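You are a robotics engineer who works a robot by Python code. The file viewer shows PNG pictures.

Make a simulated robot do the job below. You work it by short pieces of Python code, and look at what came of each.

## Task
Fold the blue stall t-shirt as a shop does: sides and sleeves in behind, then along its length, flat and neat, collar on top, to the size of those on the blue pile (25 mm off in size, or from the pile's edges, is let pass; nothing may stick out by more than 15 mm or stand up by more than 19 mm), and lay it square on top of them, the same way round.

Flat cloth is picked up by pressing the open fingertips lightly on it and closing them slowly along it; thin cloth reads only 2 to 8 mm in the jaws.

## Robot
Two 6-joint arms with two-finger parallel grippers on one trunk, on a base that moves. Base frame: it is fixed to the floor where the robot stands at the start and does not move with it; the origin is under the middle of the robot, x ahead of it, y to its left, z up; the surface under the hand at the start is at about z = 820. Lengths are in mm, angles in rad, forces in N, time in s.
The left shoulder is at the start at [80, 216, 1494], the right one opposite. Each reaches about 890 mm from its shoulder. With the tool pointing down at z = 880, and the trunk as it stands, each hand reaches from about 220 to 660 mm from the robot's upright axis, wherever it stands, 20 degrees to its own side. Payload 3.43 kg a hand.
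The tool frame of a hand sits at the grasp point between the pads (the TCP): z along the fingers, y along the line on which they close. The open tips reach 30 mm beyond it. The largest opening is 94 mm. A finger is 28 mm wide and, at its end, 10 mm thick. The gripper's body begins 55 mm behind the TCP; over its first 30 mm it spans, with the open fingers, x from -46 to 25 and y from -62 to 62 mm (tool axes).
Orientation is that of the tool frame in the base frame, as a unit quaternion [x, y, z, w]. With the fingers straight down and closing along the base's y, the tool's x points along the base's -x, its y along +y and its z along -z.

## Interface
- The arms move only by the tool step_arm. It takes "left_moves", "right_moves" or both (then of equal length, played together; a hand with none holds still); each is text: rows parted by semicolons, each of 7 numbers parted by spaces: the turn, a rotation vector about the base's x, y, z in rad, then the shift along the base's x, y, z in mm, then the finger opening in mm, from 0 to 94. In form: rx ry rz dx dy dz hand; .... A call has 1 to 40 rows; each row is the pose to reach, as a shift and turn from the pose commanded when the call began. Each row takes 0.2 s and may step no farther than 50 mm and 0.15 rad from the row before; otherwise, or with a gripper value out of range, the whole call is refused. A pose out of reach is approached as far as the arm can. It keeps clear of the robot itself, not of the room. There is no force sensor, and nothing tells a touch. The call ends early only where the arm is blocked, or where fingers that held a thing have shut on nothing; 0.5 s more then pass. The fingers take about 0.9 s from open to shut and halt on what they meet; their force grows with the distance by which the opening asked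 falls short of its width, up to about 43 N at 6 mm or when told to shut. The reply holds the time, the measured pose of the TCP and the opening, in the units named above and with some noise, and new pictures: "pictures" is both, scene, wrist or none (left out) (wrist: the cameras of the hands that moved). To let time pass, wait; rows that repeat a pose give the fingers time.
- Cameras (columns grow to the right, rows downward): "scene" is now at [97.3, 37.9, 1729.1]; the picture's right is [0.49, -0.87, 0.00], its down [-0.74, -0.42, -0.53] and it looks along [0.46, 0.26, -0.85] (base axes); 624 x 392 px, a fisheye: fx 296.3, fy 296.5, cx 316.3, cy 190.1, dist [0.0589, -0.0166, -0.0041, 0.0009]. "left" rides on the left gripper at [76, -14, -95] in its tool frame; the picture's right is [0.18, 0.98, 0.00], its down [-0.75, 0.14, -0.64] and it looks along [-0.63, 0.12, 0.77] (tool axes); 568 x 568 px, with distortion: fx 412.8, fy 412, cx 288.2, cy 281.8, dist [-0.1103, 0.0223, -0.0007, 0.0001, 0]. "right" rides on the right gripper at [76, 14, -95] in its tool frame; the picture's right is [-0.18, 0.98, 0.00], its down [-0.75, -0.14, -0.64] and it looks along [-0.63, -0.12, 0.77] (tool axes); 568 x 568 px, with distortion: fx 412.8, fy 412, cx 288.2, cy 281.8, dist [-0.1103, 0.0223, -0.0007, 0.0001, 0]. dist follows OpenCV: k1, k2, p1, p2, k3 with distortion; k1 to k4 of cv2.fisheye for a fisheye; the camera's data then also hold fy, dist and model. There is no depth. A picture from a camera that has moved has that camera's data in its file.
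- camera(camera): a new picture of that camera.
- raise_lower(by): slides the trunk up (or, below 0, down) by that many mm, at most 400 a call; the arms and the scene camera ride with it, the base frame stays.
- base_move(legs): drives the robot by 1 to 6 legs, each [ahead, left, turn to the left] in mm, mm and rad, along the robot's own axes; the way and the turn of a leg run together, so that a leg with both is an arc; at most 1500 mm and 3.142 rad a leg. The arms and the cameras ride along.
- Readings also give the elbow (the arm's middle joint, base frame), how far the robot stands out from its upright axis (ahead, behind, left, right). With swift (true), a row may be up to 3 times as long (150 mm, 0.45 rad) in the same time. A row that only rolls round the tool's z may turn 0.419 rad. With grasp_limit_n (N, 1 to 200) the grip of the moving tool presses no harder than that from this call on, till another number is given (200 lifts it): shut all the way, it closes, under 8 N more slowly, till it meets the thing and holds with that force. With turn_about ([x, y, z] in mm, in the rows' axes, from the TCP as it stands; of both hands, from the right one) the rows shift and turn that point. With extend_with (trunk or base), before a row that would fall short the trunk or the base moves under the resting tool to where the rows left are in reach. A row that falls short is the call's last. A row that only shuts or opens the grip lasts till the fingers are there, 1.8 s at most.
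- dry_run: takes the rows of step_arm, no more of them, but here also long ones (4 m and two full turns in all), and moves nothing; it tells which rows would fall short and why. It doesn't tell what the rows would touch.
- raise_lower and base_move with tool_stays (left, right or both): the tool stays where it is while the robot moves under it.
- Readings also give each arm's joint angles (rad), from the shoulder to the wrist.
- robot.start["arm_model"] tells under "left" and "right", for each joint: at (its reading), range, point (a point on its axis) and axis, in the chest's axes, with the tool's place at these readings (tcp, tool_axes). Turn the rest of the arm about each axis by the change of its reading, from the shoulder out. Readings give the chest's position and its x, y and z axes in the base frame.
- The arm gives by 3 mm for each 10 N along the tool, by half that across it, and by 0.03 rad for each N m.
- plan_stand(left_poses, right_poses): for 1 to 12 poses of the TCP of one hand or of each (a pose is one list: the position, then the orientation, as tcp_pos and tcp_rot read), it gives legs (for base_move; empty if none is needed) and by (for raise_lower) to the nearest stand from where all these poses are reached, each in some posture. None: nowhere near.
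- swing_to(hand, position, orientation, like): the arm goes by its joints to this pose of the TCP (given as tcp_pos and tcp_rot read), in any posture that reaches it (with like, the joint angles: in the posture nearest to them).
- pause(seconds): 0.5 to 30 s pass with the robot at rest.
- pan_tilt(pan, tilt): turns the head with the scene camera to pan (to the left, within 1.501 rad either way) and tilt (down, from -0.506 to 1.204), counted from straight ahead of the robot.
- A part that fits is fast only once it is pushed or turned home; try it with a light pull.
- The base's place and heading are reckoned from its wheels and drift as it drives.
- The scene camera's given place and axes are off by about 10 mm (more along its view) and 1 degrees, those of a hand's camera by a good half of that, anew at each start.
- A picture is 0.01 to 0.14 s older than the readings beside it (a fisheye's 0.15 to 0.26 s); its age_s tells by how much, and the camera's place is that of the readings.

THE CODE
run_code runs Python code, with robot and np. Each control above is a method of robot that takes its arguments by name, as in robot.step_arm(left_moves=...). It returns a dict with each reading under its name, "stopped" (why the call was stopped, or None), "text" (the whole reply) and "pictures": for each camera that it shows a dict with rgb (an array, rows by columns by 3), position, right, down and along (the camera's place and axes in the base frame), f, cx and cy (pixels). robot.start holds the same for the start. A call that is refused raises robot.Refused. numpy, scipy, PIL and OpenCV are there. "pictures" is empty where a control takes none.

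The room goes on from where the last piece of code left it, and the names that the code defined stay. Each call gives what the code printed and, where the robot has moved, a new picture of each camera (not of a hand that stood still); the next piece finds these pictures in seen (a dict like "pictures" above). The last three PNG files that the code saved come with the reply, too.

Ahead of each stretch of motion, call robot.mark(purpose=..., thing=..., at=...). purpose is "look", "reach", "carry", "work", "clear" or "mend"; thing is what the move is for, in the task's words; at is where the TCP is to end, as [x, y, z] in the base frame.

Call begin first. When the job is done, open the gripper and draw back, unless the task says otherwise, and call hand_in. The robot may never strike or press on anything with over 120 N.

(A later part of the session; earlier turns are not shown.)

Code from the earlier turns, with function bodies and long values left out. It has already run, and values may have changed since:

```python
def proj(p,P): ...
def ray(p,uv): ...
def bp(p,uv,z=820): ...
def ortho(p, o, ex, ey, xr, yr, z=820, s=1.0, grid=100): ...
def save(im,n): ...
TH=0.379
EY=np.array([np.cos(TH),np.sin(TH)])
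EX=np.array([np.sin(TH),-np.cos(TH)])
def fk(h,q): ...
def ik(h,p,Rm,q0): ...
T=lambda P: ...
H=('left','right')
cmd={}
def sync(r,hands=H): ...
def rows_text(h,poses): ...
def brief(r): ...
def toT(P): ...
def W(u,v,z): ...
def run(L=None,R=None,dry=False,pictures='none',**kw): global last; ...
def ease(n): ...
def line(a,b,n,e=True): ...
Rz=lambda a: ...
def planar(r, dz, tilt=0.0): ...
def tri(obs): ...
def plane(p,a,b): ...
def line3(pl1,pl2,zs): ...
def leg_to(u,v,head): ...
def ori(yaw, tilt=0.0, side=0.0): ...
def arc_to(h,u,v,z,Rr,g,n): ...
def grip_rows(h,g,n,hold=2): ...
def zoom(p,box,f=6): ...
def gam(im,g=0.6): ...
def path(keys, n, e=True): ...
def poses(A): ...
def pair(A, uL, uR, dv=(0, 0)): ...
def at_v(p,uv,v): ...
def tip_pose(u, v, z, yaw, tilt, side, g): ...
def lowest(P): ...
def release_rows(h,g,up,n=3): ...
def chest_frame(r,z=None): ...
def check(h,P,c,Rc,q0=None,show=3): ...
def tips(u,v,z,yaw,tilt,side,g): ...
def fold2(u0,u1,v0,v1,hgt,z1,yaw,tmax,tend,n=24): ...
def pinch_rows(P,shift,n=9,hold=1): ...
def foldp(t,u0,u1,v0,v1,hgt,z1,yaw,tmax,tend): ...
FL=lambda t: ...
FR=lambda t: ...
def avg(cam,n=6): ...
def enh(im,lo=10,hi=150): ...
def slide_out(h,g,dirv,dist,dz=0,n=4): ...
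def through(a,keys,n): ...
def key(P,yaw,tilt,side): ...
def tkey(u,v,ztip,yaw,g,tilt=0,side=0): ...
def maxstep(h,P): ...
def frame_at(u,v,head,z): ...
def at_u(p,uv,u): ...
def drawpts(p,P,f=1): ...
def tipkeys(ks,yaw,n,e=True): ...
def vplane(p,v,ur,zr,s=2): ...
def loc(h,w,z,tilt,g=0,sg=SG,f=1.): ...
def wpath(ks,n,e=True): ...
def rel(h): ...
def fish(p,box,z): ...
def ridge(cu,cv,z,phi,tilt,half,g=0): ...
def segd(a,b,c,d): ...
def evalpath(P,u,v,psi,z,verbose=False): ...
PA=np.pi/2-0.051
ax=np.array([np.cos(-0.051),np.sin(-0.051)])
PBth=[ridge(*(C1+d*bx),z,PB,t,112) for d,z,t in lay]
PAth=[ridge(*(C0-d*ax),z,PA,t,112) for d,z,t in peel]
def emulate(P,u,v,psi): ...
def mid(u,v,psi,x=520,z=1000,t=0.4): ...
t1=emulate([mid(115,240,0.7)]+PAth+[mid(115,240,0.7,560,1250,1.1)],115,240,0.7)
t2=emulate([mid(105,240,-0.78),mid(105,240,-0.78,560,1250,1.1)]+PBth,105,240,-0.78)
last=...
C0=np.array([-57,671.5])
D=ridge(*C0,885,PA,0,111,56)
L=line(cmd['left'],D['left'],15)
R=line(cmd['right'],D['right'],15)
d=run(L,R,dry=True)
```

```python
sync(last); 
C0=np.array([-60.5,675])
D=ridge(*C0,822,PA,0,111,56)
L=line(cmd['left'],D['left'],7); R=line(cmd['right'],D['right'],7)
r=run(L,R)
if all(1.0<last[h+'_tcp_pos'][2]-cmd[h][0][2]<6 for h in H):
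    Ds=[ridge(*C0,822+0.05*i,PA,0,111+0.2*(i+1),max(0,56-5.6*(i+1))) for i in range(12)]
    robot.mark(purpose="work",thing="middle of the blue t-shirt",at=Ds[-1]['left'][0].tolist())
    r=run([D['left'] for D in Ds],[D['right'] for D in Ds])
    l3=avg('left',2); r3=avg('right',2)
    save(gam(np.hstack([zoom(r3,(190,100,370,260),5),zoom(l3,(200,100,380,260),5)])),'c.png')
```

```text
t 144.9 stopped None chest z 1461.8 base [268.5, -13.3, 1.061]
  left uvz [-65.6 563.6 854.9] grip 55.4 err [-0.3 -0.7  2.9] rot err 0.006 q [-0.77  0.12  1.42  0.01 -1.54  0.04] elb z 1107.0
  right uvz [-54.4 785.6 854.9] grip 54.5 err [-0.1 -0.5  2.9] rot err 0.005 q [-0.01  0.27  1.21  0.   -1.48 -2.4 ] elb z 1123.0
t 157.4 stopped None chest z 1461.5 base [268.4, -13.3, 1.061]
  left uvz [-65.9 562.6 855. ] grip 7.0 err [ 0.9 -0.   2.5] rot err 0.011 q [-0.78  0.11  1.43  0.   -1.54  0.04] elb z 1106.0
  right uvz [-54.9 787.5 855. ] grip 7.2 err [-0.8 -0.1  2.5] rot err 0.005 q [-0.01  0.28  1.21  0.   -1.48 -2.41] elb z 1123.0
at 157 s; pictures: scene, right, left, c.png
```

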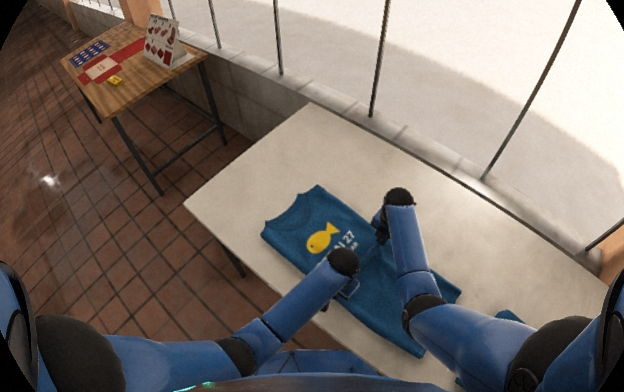

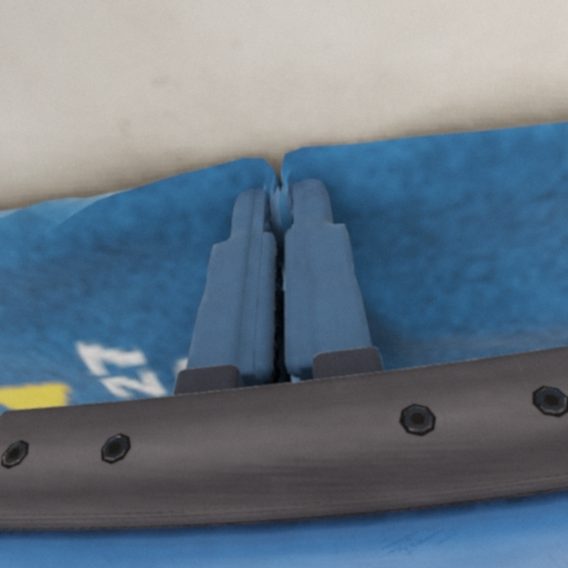

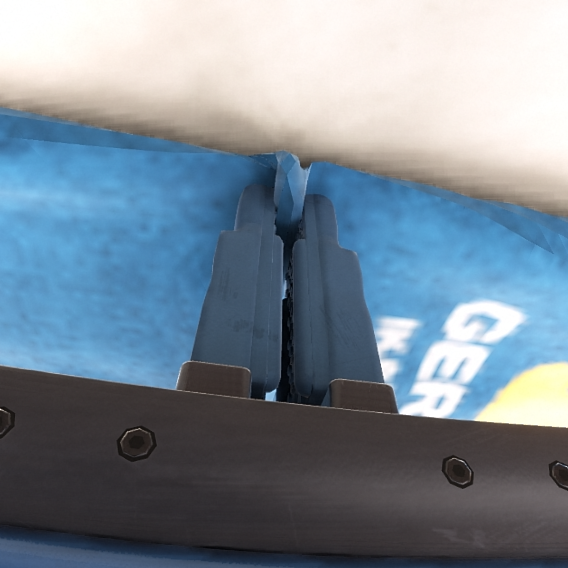

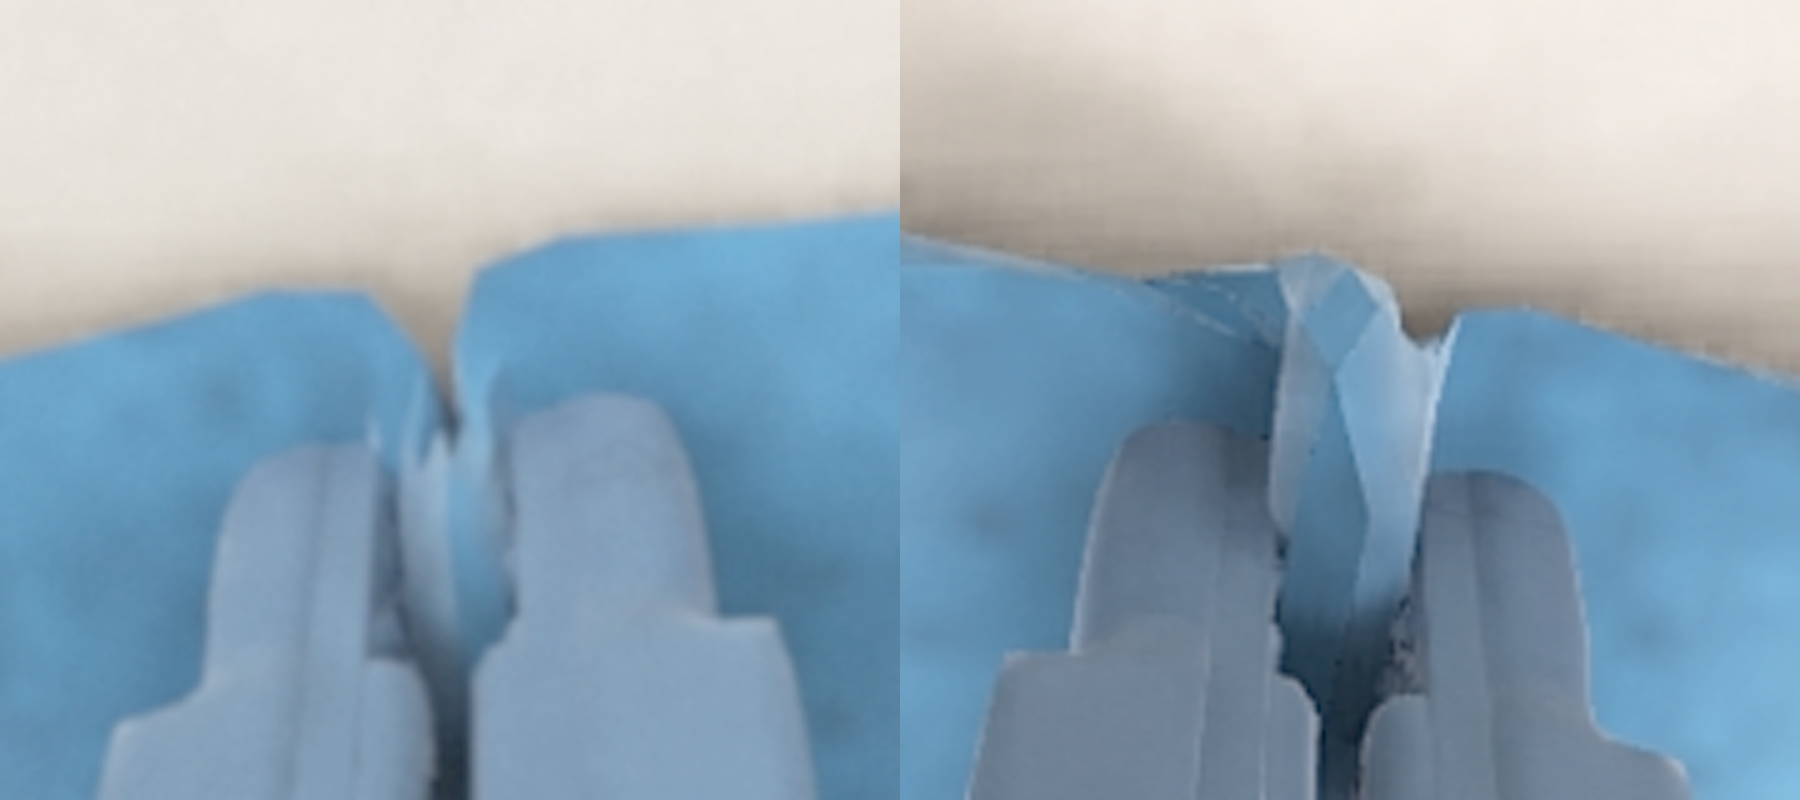

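```python
def rpath(keys,n,e=True):
    # keys: (cu,cv,z,phi,tilt,half)
    K=np.array(keys,float); A=path([(k[0],k[1],k[2],k[3],k[4],0,k[5]) for k in K],n,e)
    Ds=[ridge(a[0],a[1],a[2],a[3],a[4],a[6]) for a in A]; return [D['left'] for D in Ds],[D['right'] for D in Ds]
HF=113.5
peel=[(0,822.5,0),(10,875,0.12),(72,970,0.5),(168,1080,0.85),(245,1170,1.05),(262,1245,1.12)]
L,R=rpath([(*(C0-d*ax),z,PA,t,HF) for d,z,t in peel],26)
print(maxstep('left',L),maxstep('right',R))
d=run(L,R,dry=True)
if 'short' not in d['text']:
    robot.mark(purpose="work",thing="blue t-shirt",at=L[-1][0].tolist())
    r=run(L,R)
    sc=avg('scene')
    save(gam(zoom(sc,(150,40,460,260),5),0.6),'c.png')
```

```text
(np.float64(23.8), 0.069) (np.float64(23.8), 0.069)
every row is in reach
t 163.7 stopped None chest z 1461.5 base [268.4, -13.3, 1.061]
  left uvz [-300.6  573.3 1257.7] grip 6.7 err [-0.2 -0.5 -0.4] rot err 0.008 q [-0.65  0.35  2.08 -1.2  -1.86 -0.82] elb z 1133.0
  right uvz [-289.5  800.6 1257.2] grip 6.5 err [ 0.2  0.2 -0.9] rot err 0.006 q [-0.08  0.54  1.73  0.69 -1.35 -2.14] elb z 1170.0
at 164 s; pictures: scene, right, left, c.png
```

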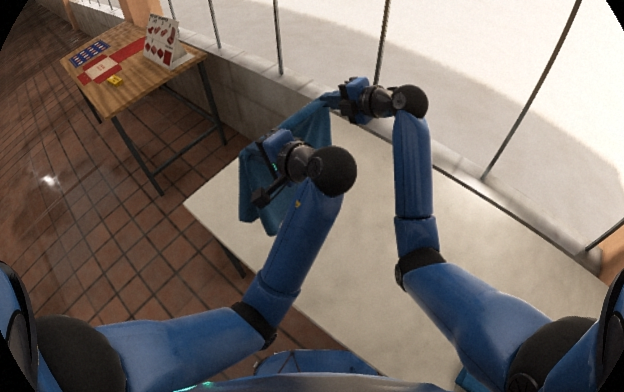

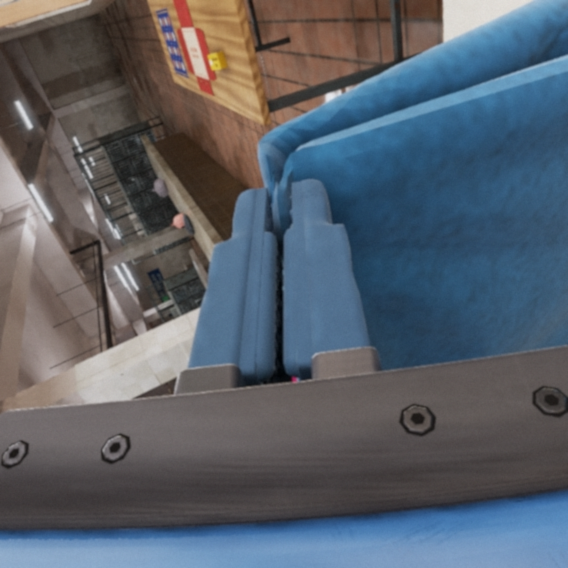

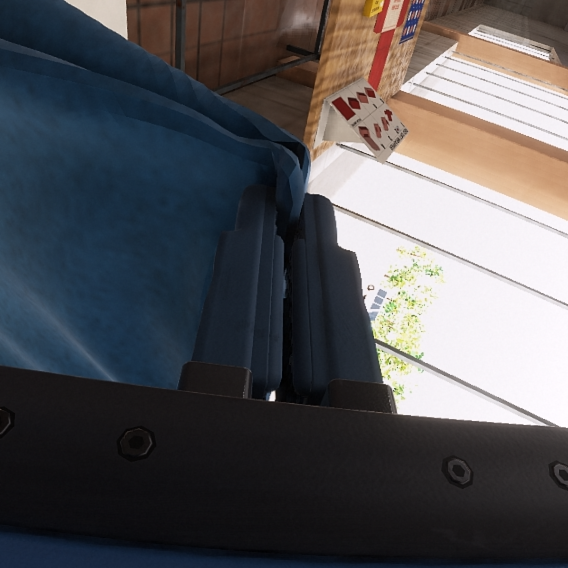

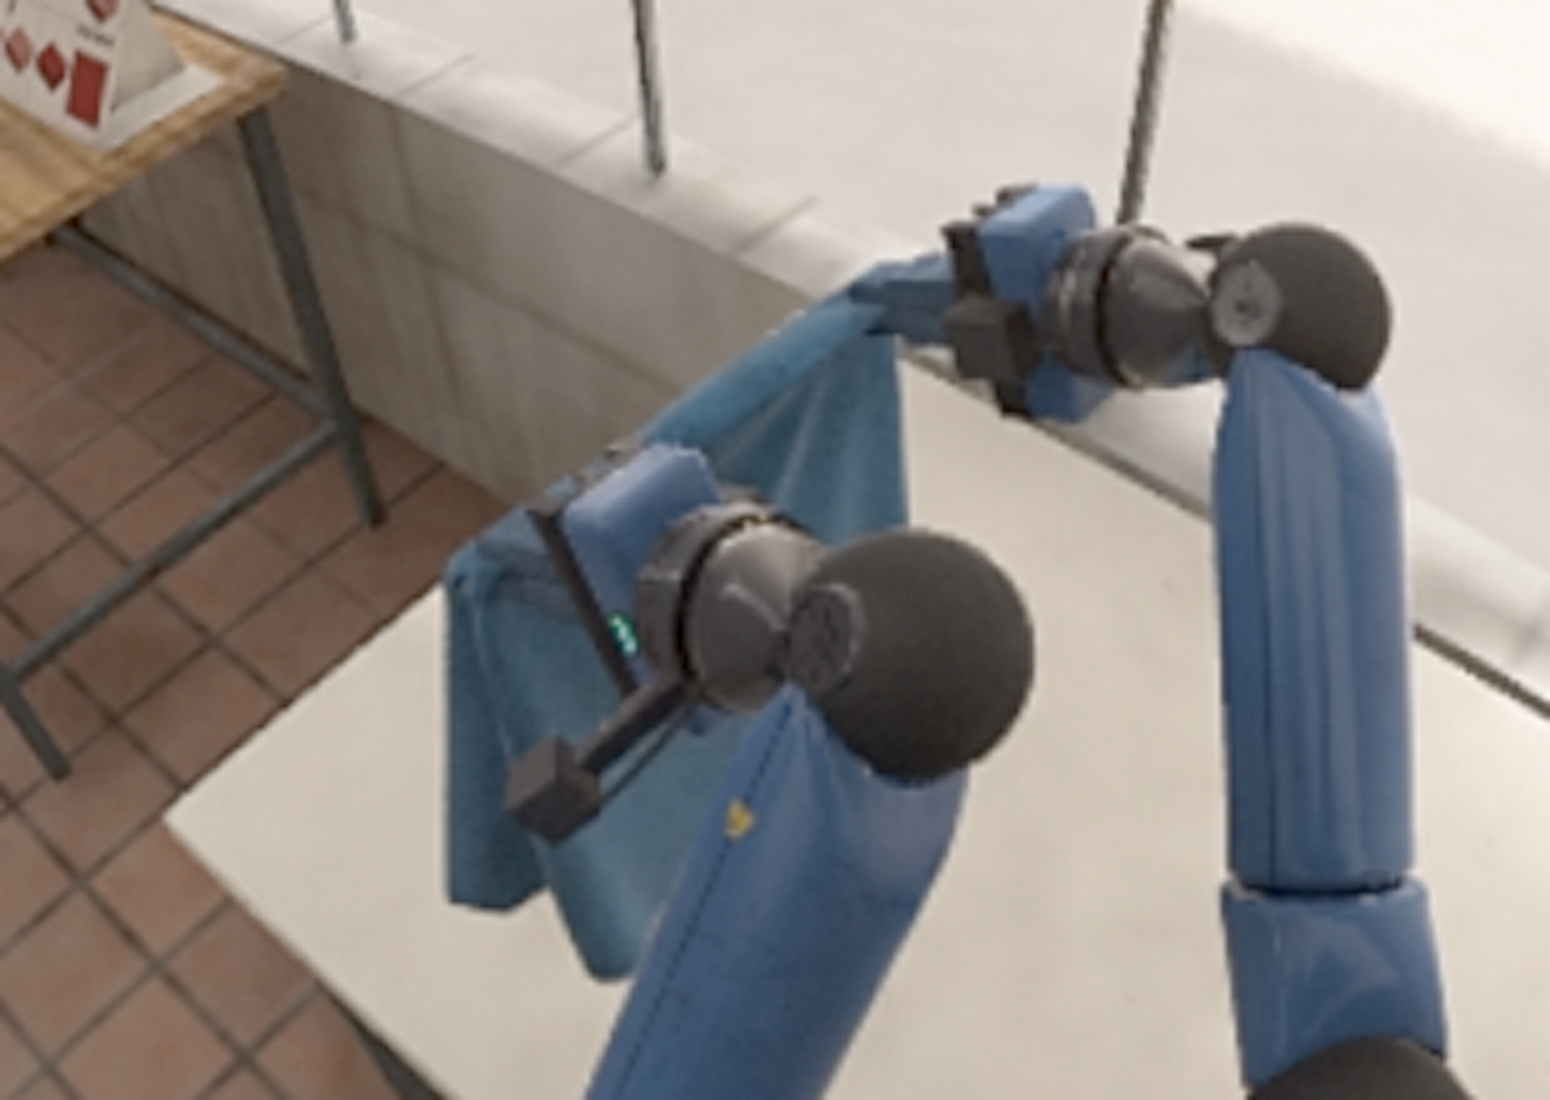

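```python
ub,vb=toT(np.array(last['robot x, y, heading'][:2])); psi=last['robot x, y, heading'][2]-TH
Cm=np.array([ub,vb])+580*np.array([-np.sin(psi),np.cos(psi)]); print(Cm,psi)
Ce=C0-262*ax
L,R=rpath([(*Ce,1245,PA,1.12,HF),(*Cm,1250,psi,1.0,HF)],16)
print(maxstep('left',L),maxstep('right',R))
d=run(L,R,dry=True)
if 'short' not in d['text']:
    robot.mark(purpose="carry",thing="folded blue t-shirt",at=PBth[4]['left'][0].tolist())
    r=run(L,R)
    sc=avg('scene')
    save(gam(zoom(sc,(170,50,460,270),5),0.6),'c.png')
```

```text
[-253.9392909   694.69400553] 0.6819999999999999
(np.float64(3.9), 0.068) (np.float64(12.3), 0.068)
every row is in reach
t 172.0 stopped None chest z 1461.5 base [268.4, -13.3, 1.061]
  left uvz [-325.3  602.7 1265.9] grip 6.7 err [-0.5 -1.1 -0.3] rot err 0.009 q [-0.32  0.26  2.36 -0.27 -1.65 -1.41] elb z 1121.0
  right uvz [-150.1  746.8 1265.4] grip 6.5 err [ 0.1  0.3 -0.8] rot err 0.005 q [-0.33  0.26  2.35 -0.27 -1.64 -1.41] elb z 1121.0
at 172 s; pictures: scene, right, left, c.png
```

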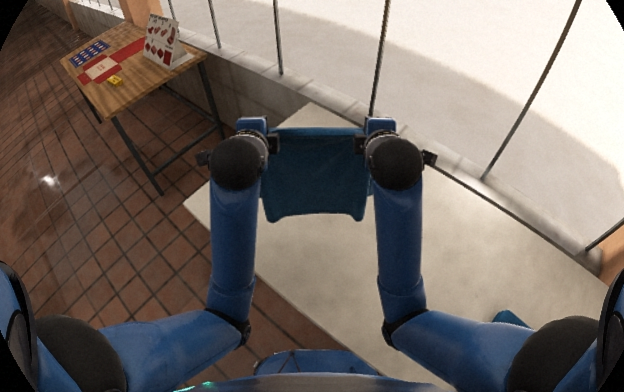

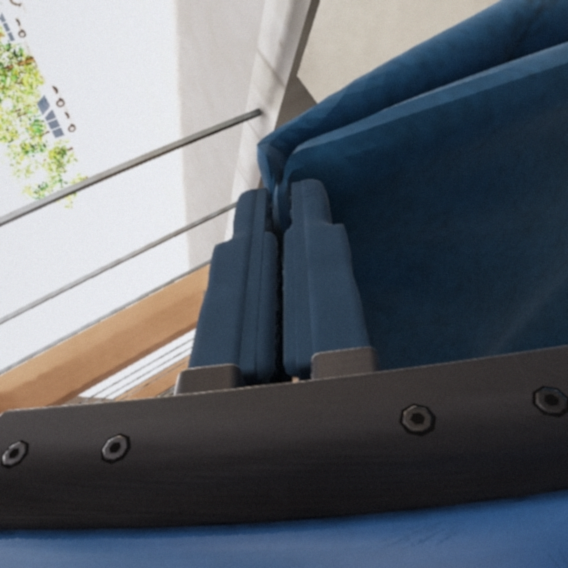

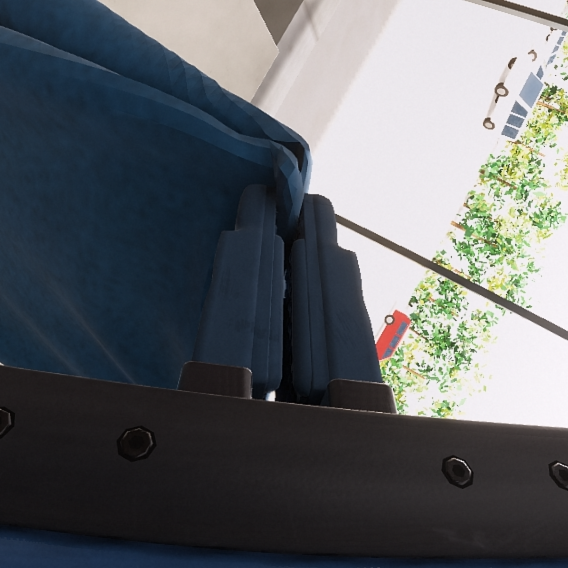

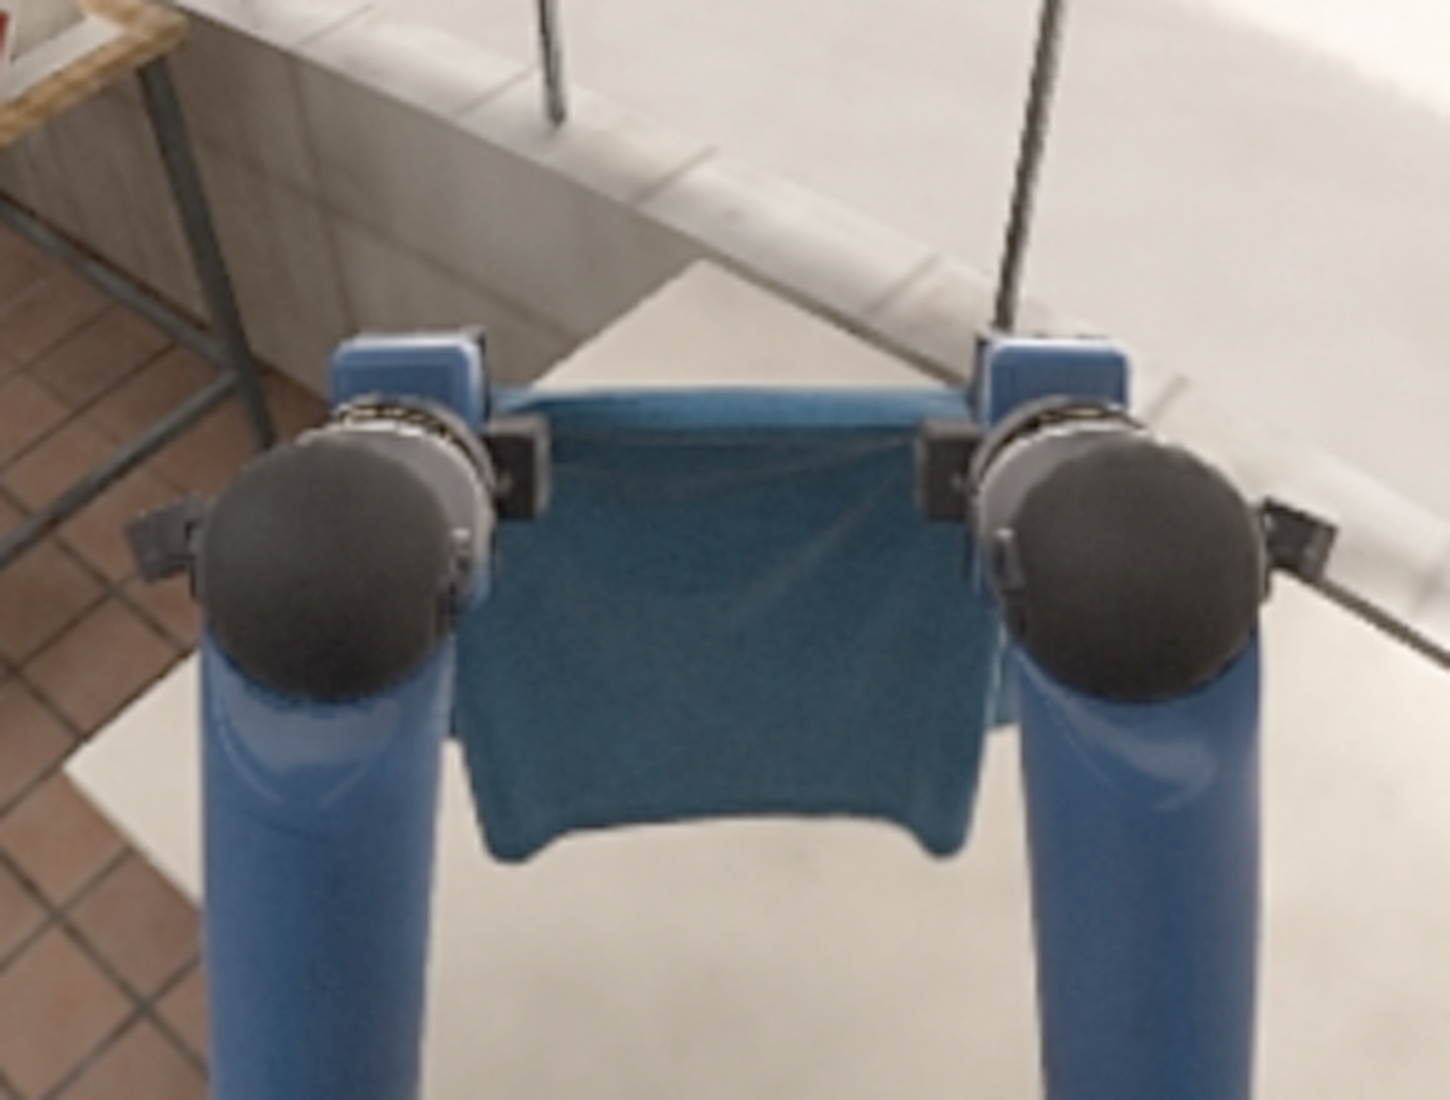

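```python
lg=leg_to(105,243,TH-0.78); print(lg)
r=robot.base_move(legs=[lg]); last=r; sync(r); brief(r); print(toT(np.array(r['robot x, y, heading'][:2])),r['robot x, y, heading'][2]-TH)
sc=avg('scene')
save(gam(zoom(sc,(170,50,460,320),4),0.6),'c.png')
save(gam(ortho(sc,(0,0),EX,EY,(250,850),(420,900),s=2,z=869,grid=50),0.7),'o0.png')
```

```text
[-1.9, 7.2, -1.462]
t 177.0 stopped None chest z 1461.5 base [263.8, -6.5, -0.397]
  left uvz [ 413.8  719.3 1266.3] grip 6.5 err [0. 0. 0.] rot err 0.000 q [-0.32  0.26  2.36 -0.27 -1.65 -1.41] elb z 1121.0
  right uvz [ 575.9  560.6 1266.1] grip 6.1 err [0. 0. 0.] rot err 0.000 q [-0.33  0.26  2.36 -0.27 -1.64 -1.41] elb z 1121.0
[103.64251731 242.67451165] -0.776
at 178 s; pictures: scene, right, left, c.png, o0.png
```

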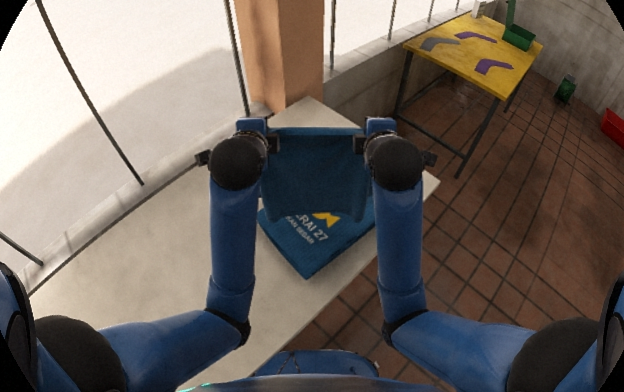

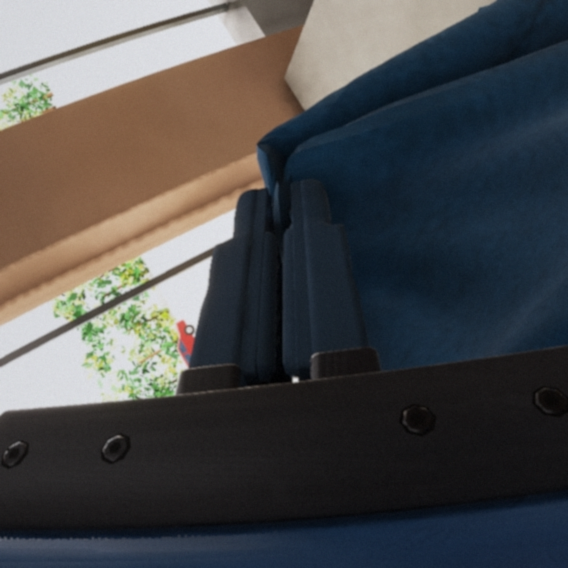

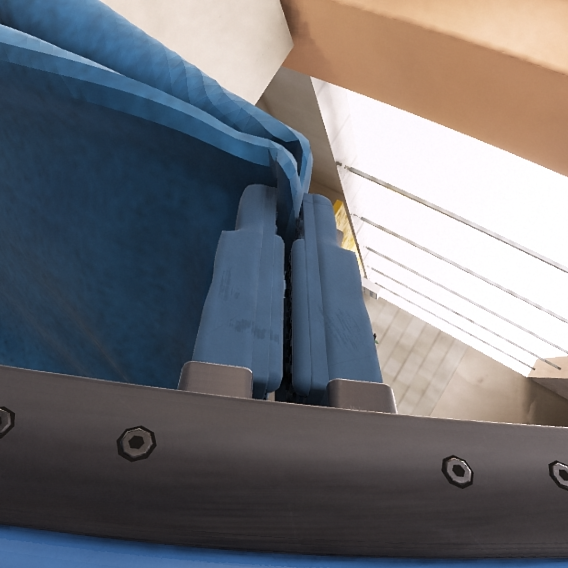

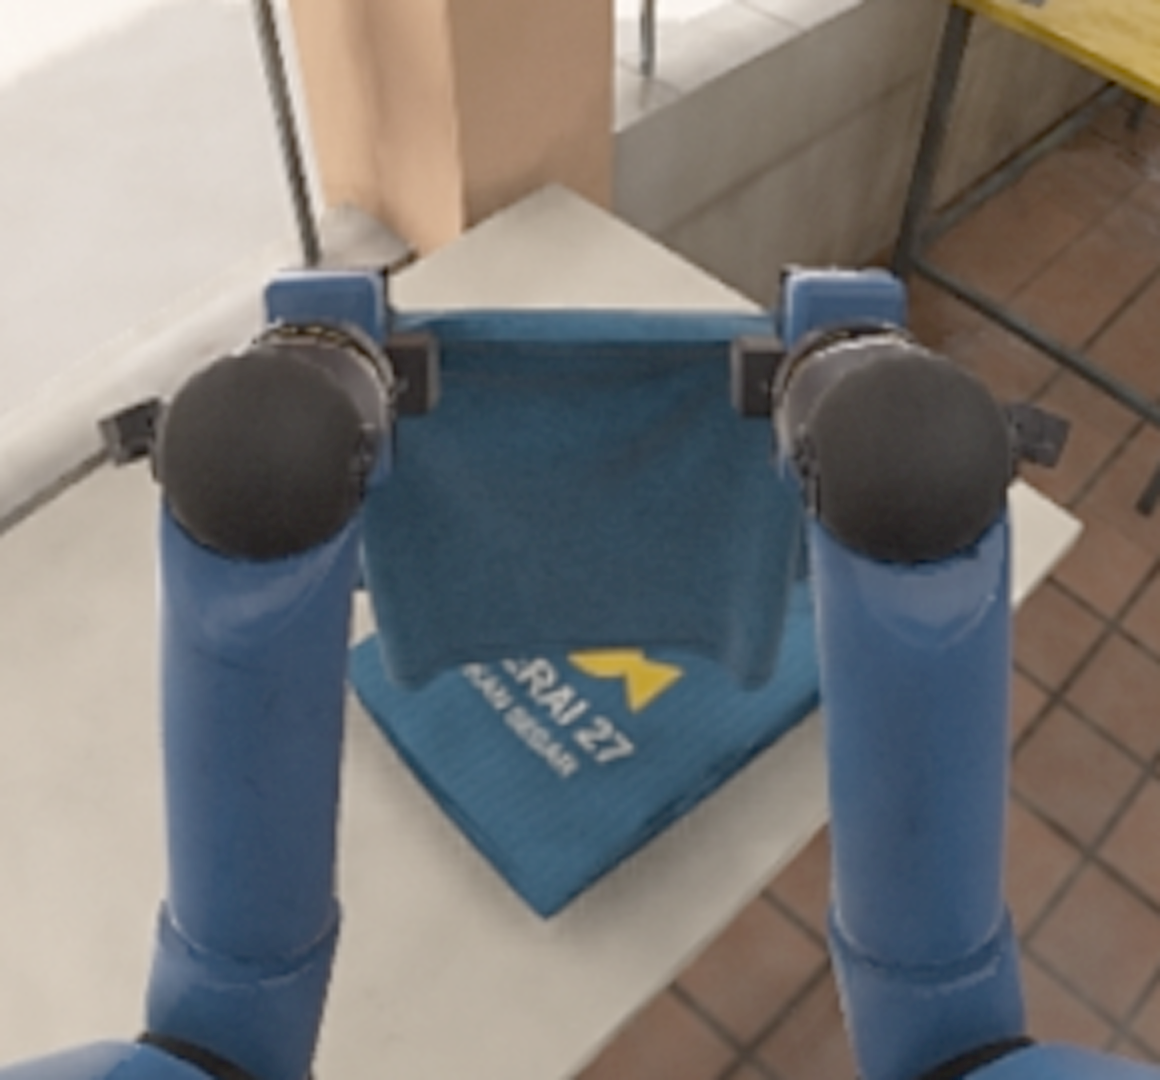

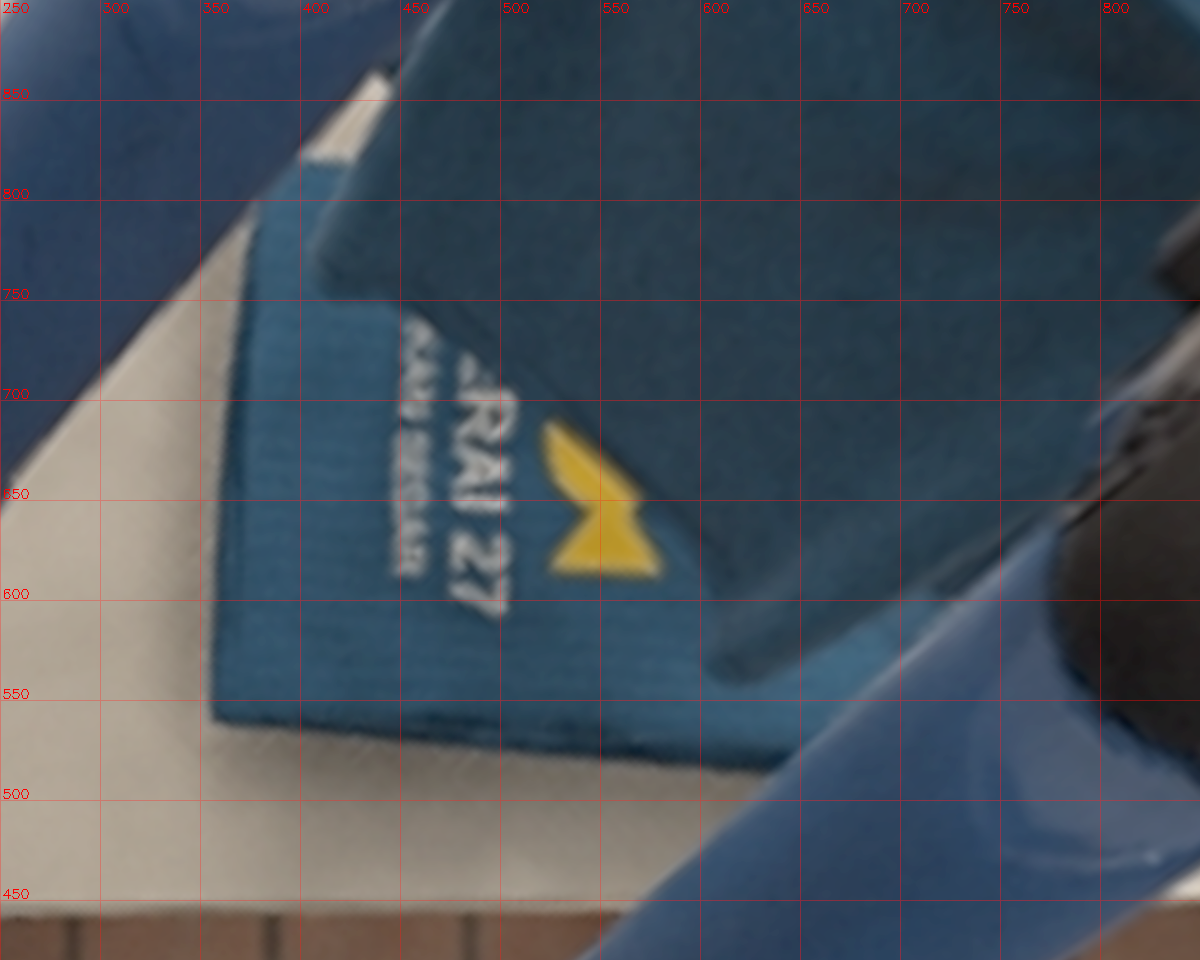

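```python
PB=-np.pi/2-0.063; bx=np.array([np.cos(-0.063),np.sin(-0.063)]); C1=np.array([378,680.])
def cur_ridge():
    t={h:cmd[h][0]+cmd[h][1].apply([0,0,30]) for h in H}; a,b=toT(t['left']),toT(t['right'])
    return (a+b)/2,(t['left'][2]+t['right'][2])/2,np.arctan2(*(b-a)[::-1]),np.linalg.norm(b-a)/2
cc,zz,ph,hf=cur_ridge(); print(cc,zz,ph,hf)
L,R=rpath([(*cc,zz,ph,1.0,HF),(*(C1+300*bx),1250,PB+0.25,1.15,HF),(*(C1+398*bx),1243,PB,1.25,HF)],20)
lay=[(398,1243,1.25),(398,1190,1.22),(370,1173,1.18),(320,1167,1.1),(282,1154,1.05),(240,1119,1.0),(140,1019,0.85),(72,950,0.75),(50,925,0.7)]
L2,R2=rpath([(*(C1+d_*bx),z,PB,t,HF) for d_,z,t in lay],30)
print(maxstep('left',L),maxstep('right',R))
Df=[ridge(*(C1+d_*bx),z,PB,t,HF) for d_,z,t in ((22,888,0.7),(-25,900,0.6))]
d=run(L[1::2]+L2[1::2]+[D['left'] for D in Df],R[1::2]+R2[1::2]+[D['right'] for D in Df],dry=True)
```

```text
[512.42588533 657.97306342] 1249.8531472632567 -0.7746968002860447 113.43425427572008
(np.float64(22.4), 0.059) (np.float64(10.7), 0.059)
right hand would fall short: row 27 (row 27: the arm would meet the robot's body; short by 13.0 mm and 0.035 rad; no clear posture reaches the last pose from here; it does with the base 0.0 mm ahead and 100.0 to the left; it does with the tool turned by [-0.07, 0.209, -0.14] rad about the base axes; with extend_with the robot looks for a place from which the rows are in reach)
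at 179 s; pictures: scene
```

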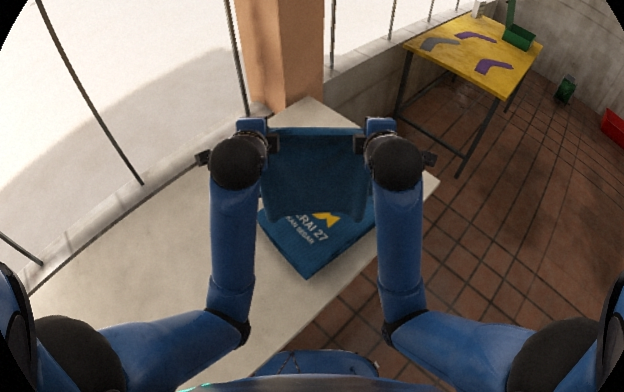

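```python
r=run(L,R)
sc=avg('scene')
save(gam(zoom(sc,(200,50,490,320),4),0.6),'c.png')
save(gam(ortho(sc,(0,0),EX,EY,(250,850),(420,900),s=2,z=869,grid=50),0.7),'o0.png')
```

```text
t 183.8 stopped None chest z 1461.5 base [263.7, -6.5, -0.397]
  left uvz [ 755.2  769.2 1251.8] grip 6.5 err [-0.3 -1.5 -0.7] rot err 0.005 q [-0.26  0.99  0.77  0.86 -0.78 -2.48] elb z 1294.0
  right uvz [ 740.3  542.8 1252.2] grip 6.1 err [-0.4 -0.8 -0.3] rot err 0.004 q [-0.26  0.45  1.78 -1.03 -1.43 -0.77] elb z 1152.0
at 184 s; pictures: scene, right, left, c.png, o0.png
```

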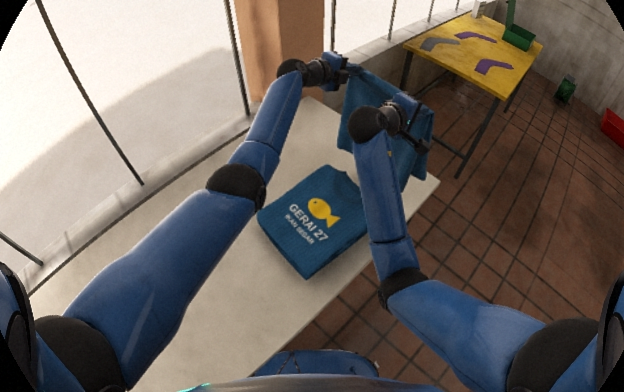

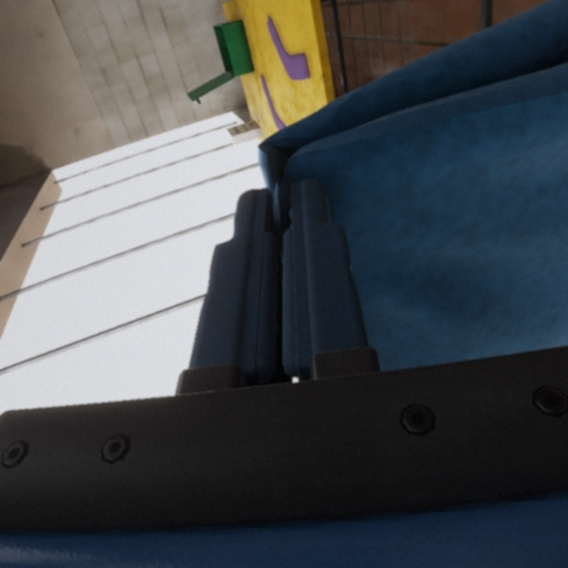

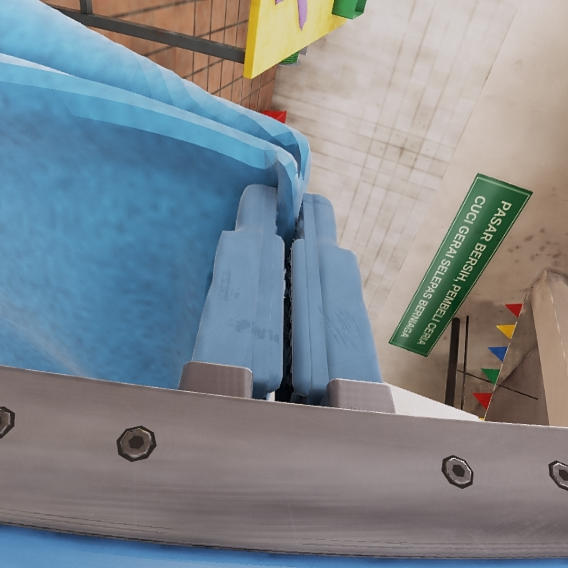

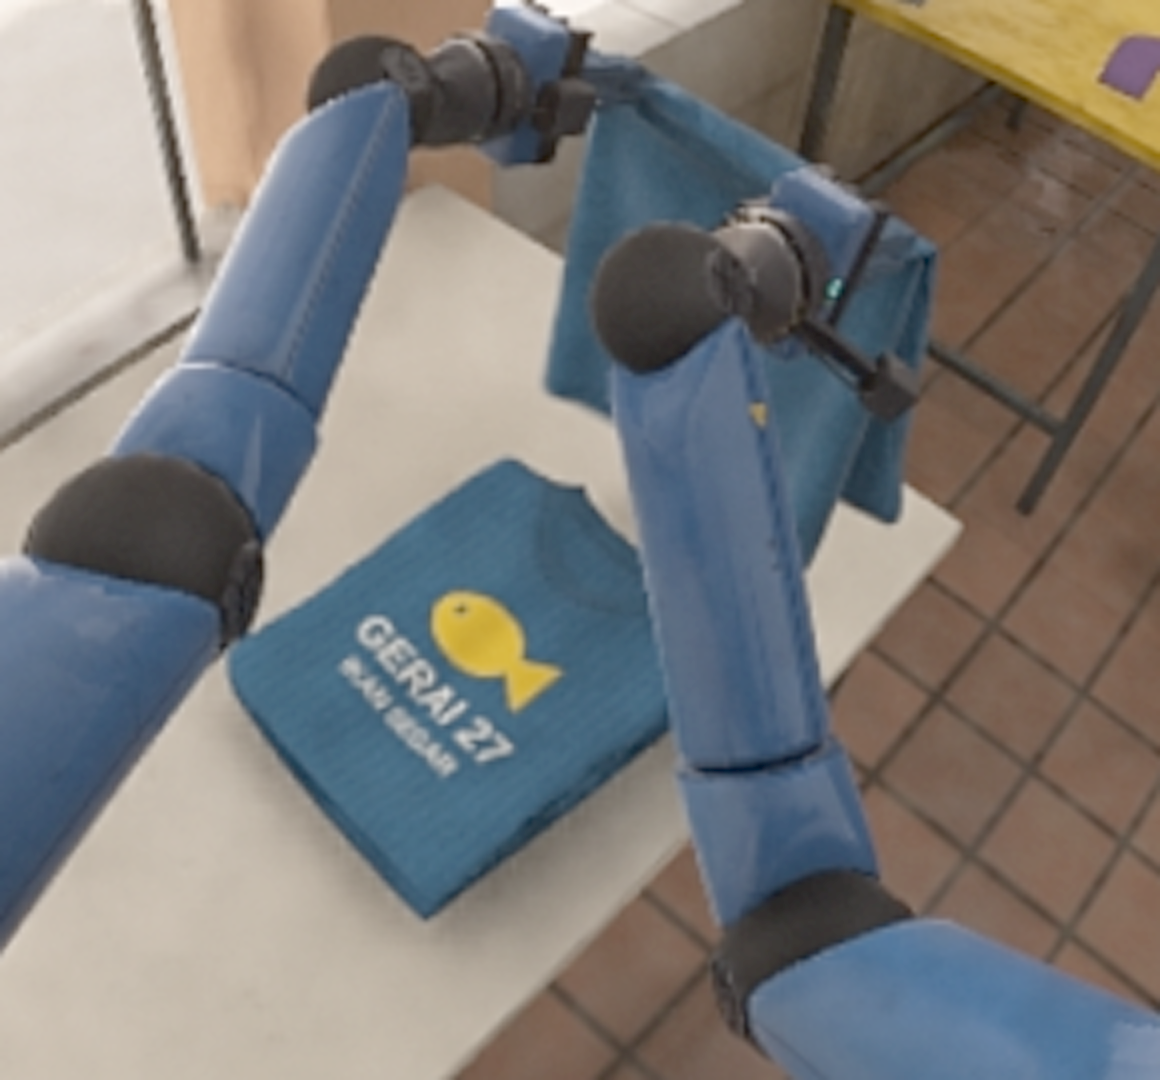

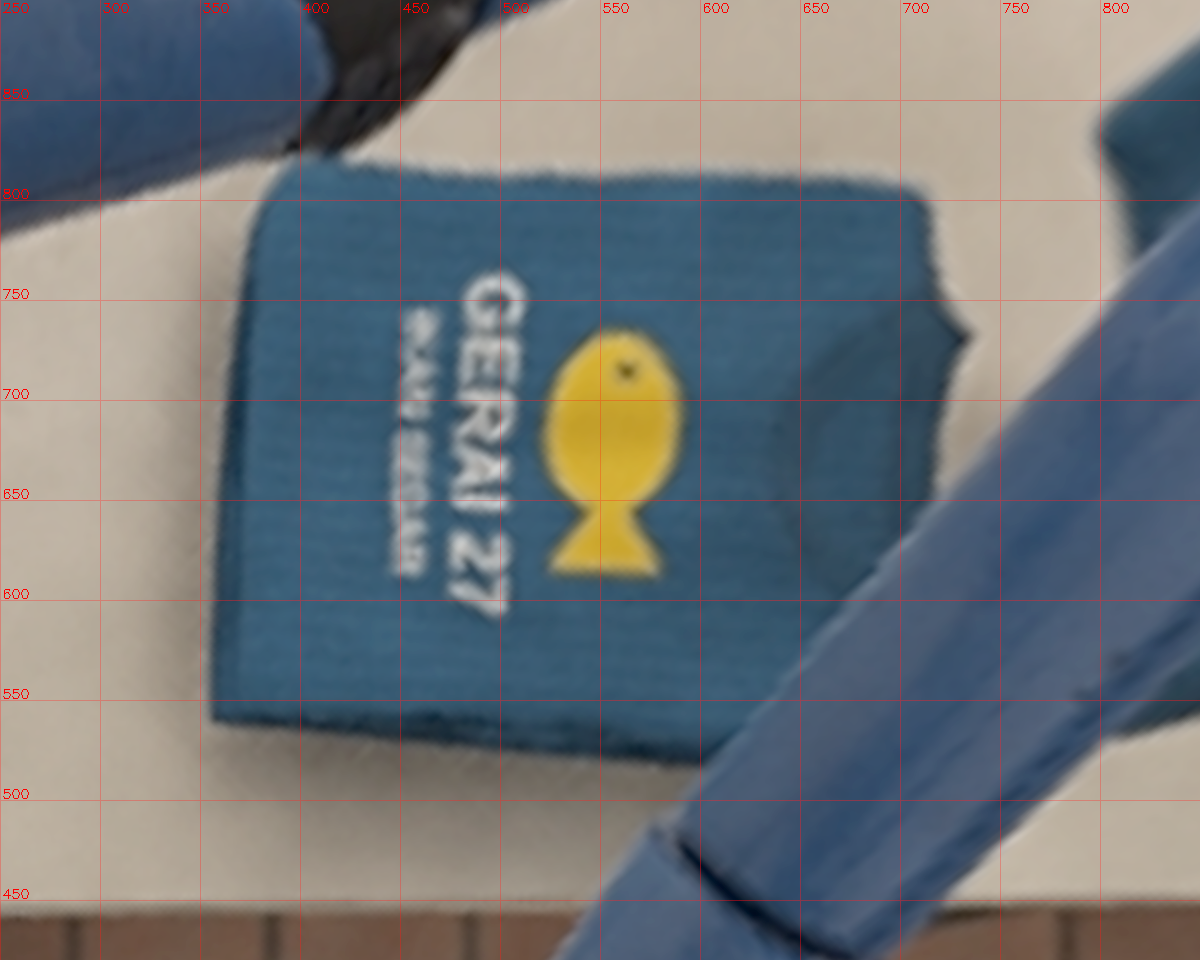

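```python
PB=-np.pi/2-0.057; bx=np.array([np.cos(-0.057),np.sin(-0.057)]); C1=np.array([377,680.])
L2,R2=rpath([(*(C1+d_*bx),z,PB,t,HF) for d_,z,t in lay],34)
print(maxstep('left',L2),maxstep('right',R2))
d=run(L2,R2,dry=True)
if 'short' not in d['text']:
    r=run(L2,R2)
    sc=avg('scene'); l3=avg('left',2); r3=avg('right',2)
    save(gam(zoom(sc,(220,120,440,300),6),0.6),'c.png')
    save(gam(ortho(sc,(0,0),EX,EY,(250,850),(420,900),s=2,z=885,grid=50),0.7),'o0.png')
    save(np.hstack([ortho(l3,(0,0),EX,EY,(300,620),(600,900),s=2.8,z=866,grid=25),ortho(r3,(0,0),EX,EY,(300,620),(450,750),s=2.8,z=866,grid=25)]),'o1.png')
```

```text
(np.float64(19.3), 0.025) (np.float64(19.3), 0.025)
every row is in reach
t 192.7 stopped None chest z 1461.5 base [263.7, -6.6, -0.397]
  left uvz [414.8 790.6 948. ] grip 6.5 err [-0.6 -1.   0.1] rot err 0.004 q [ 0.11  0.24  1.4   0.59 -1.25 -2.61] elb z 1119.0
  right uvz [400.7 564.4 947.7] grip 5.2 err [-0.7  0.3 -0.2] rot err 0.006 q [-0.89  0.2   1.46 -0.7  -1.75  0.07] elb z 1114.0
at 194 s; pictures: scene, right, left, c.png, o0.png, o1.png
```

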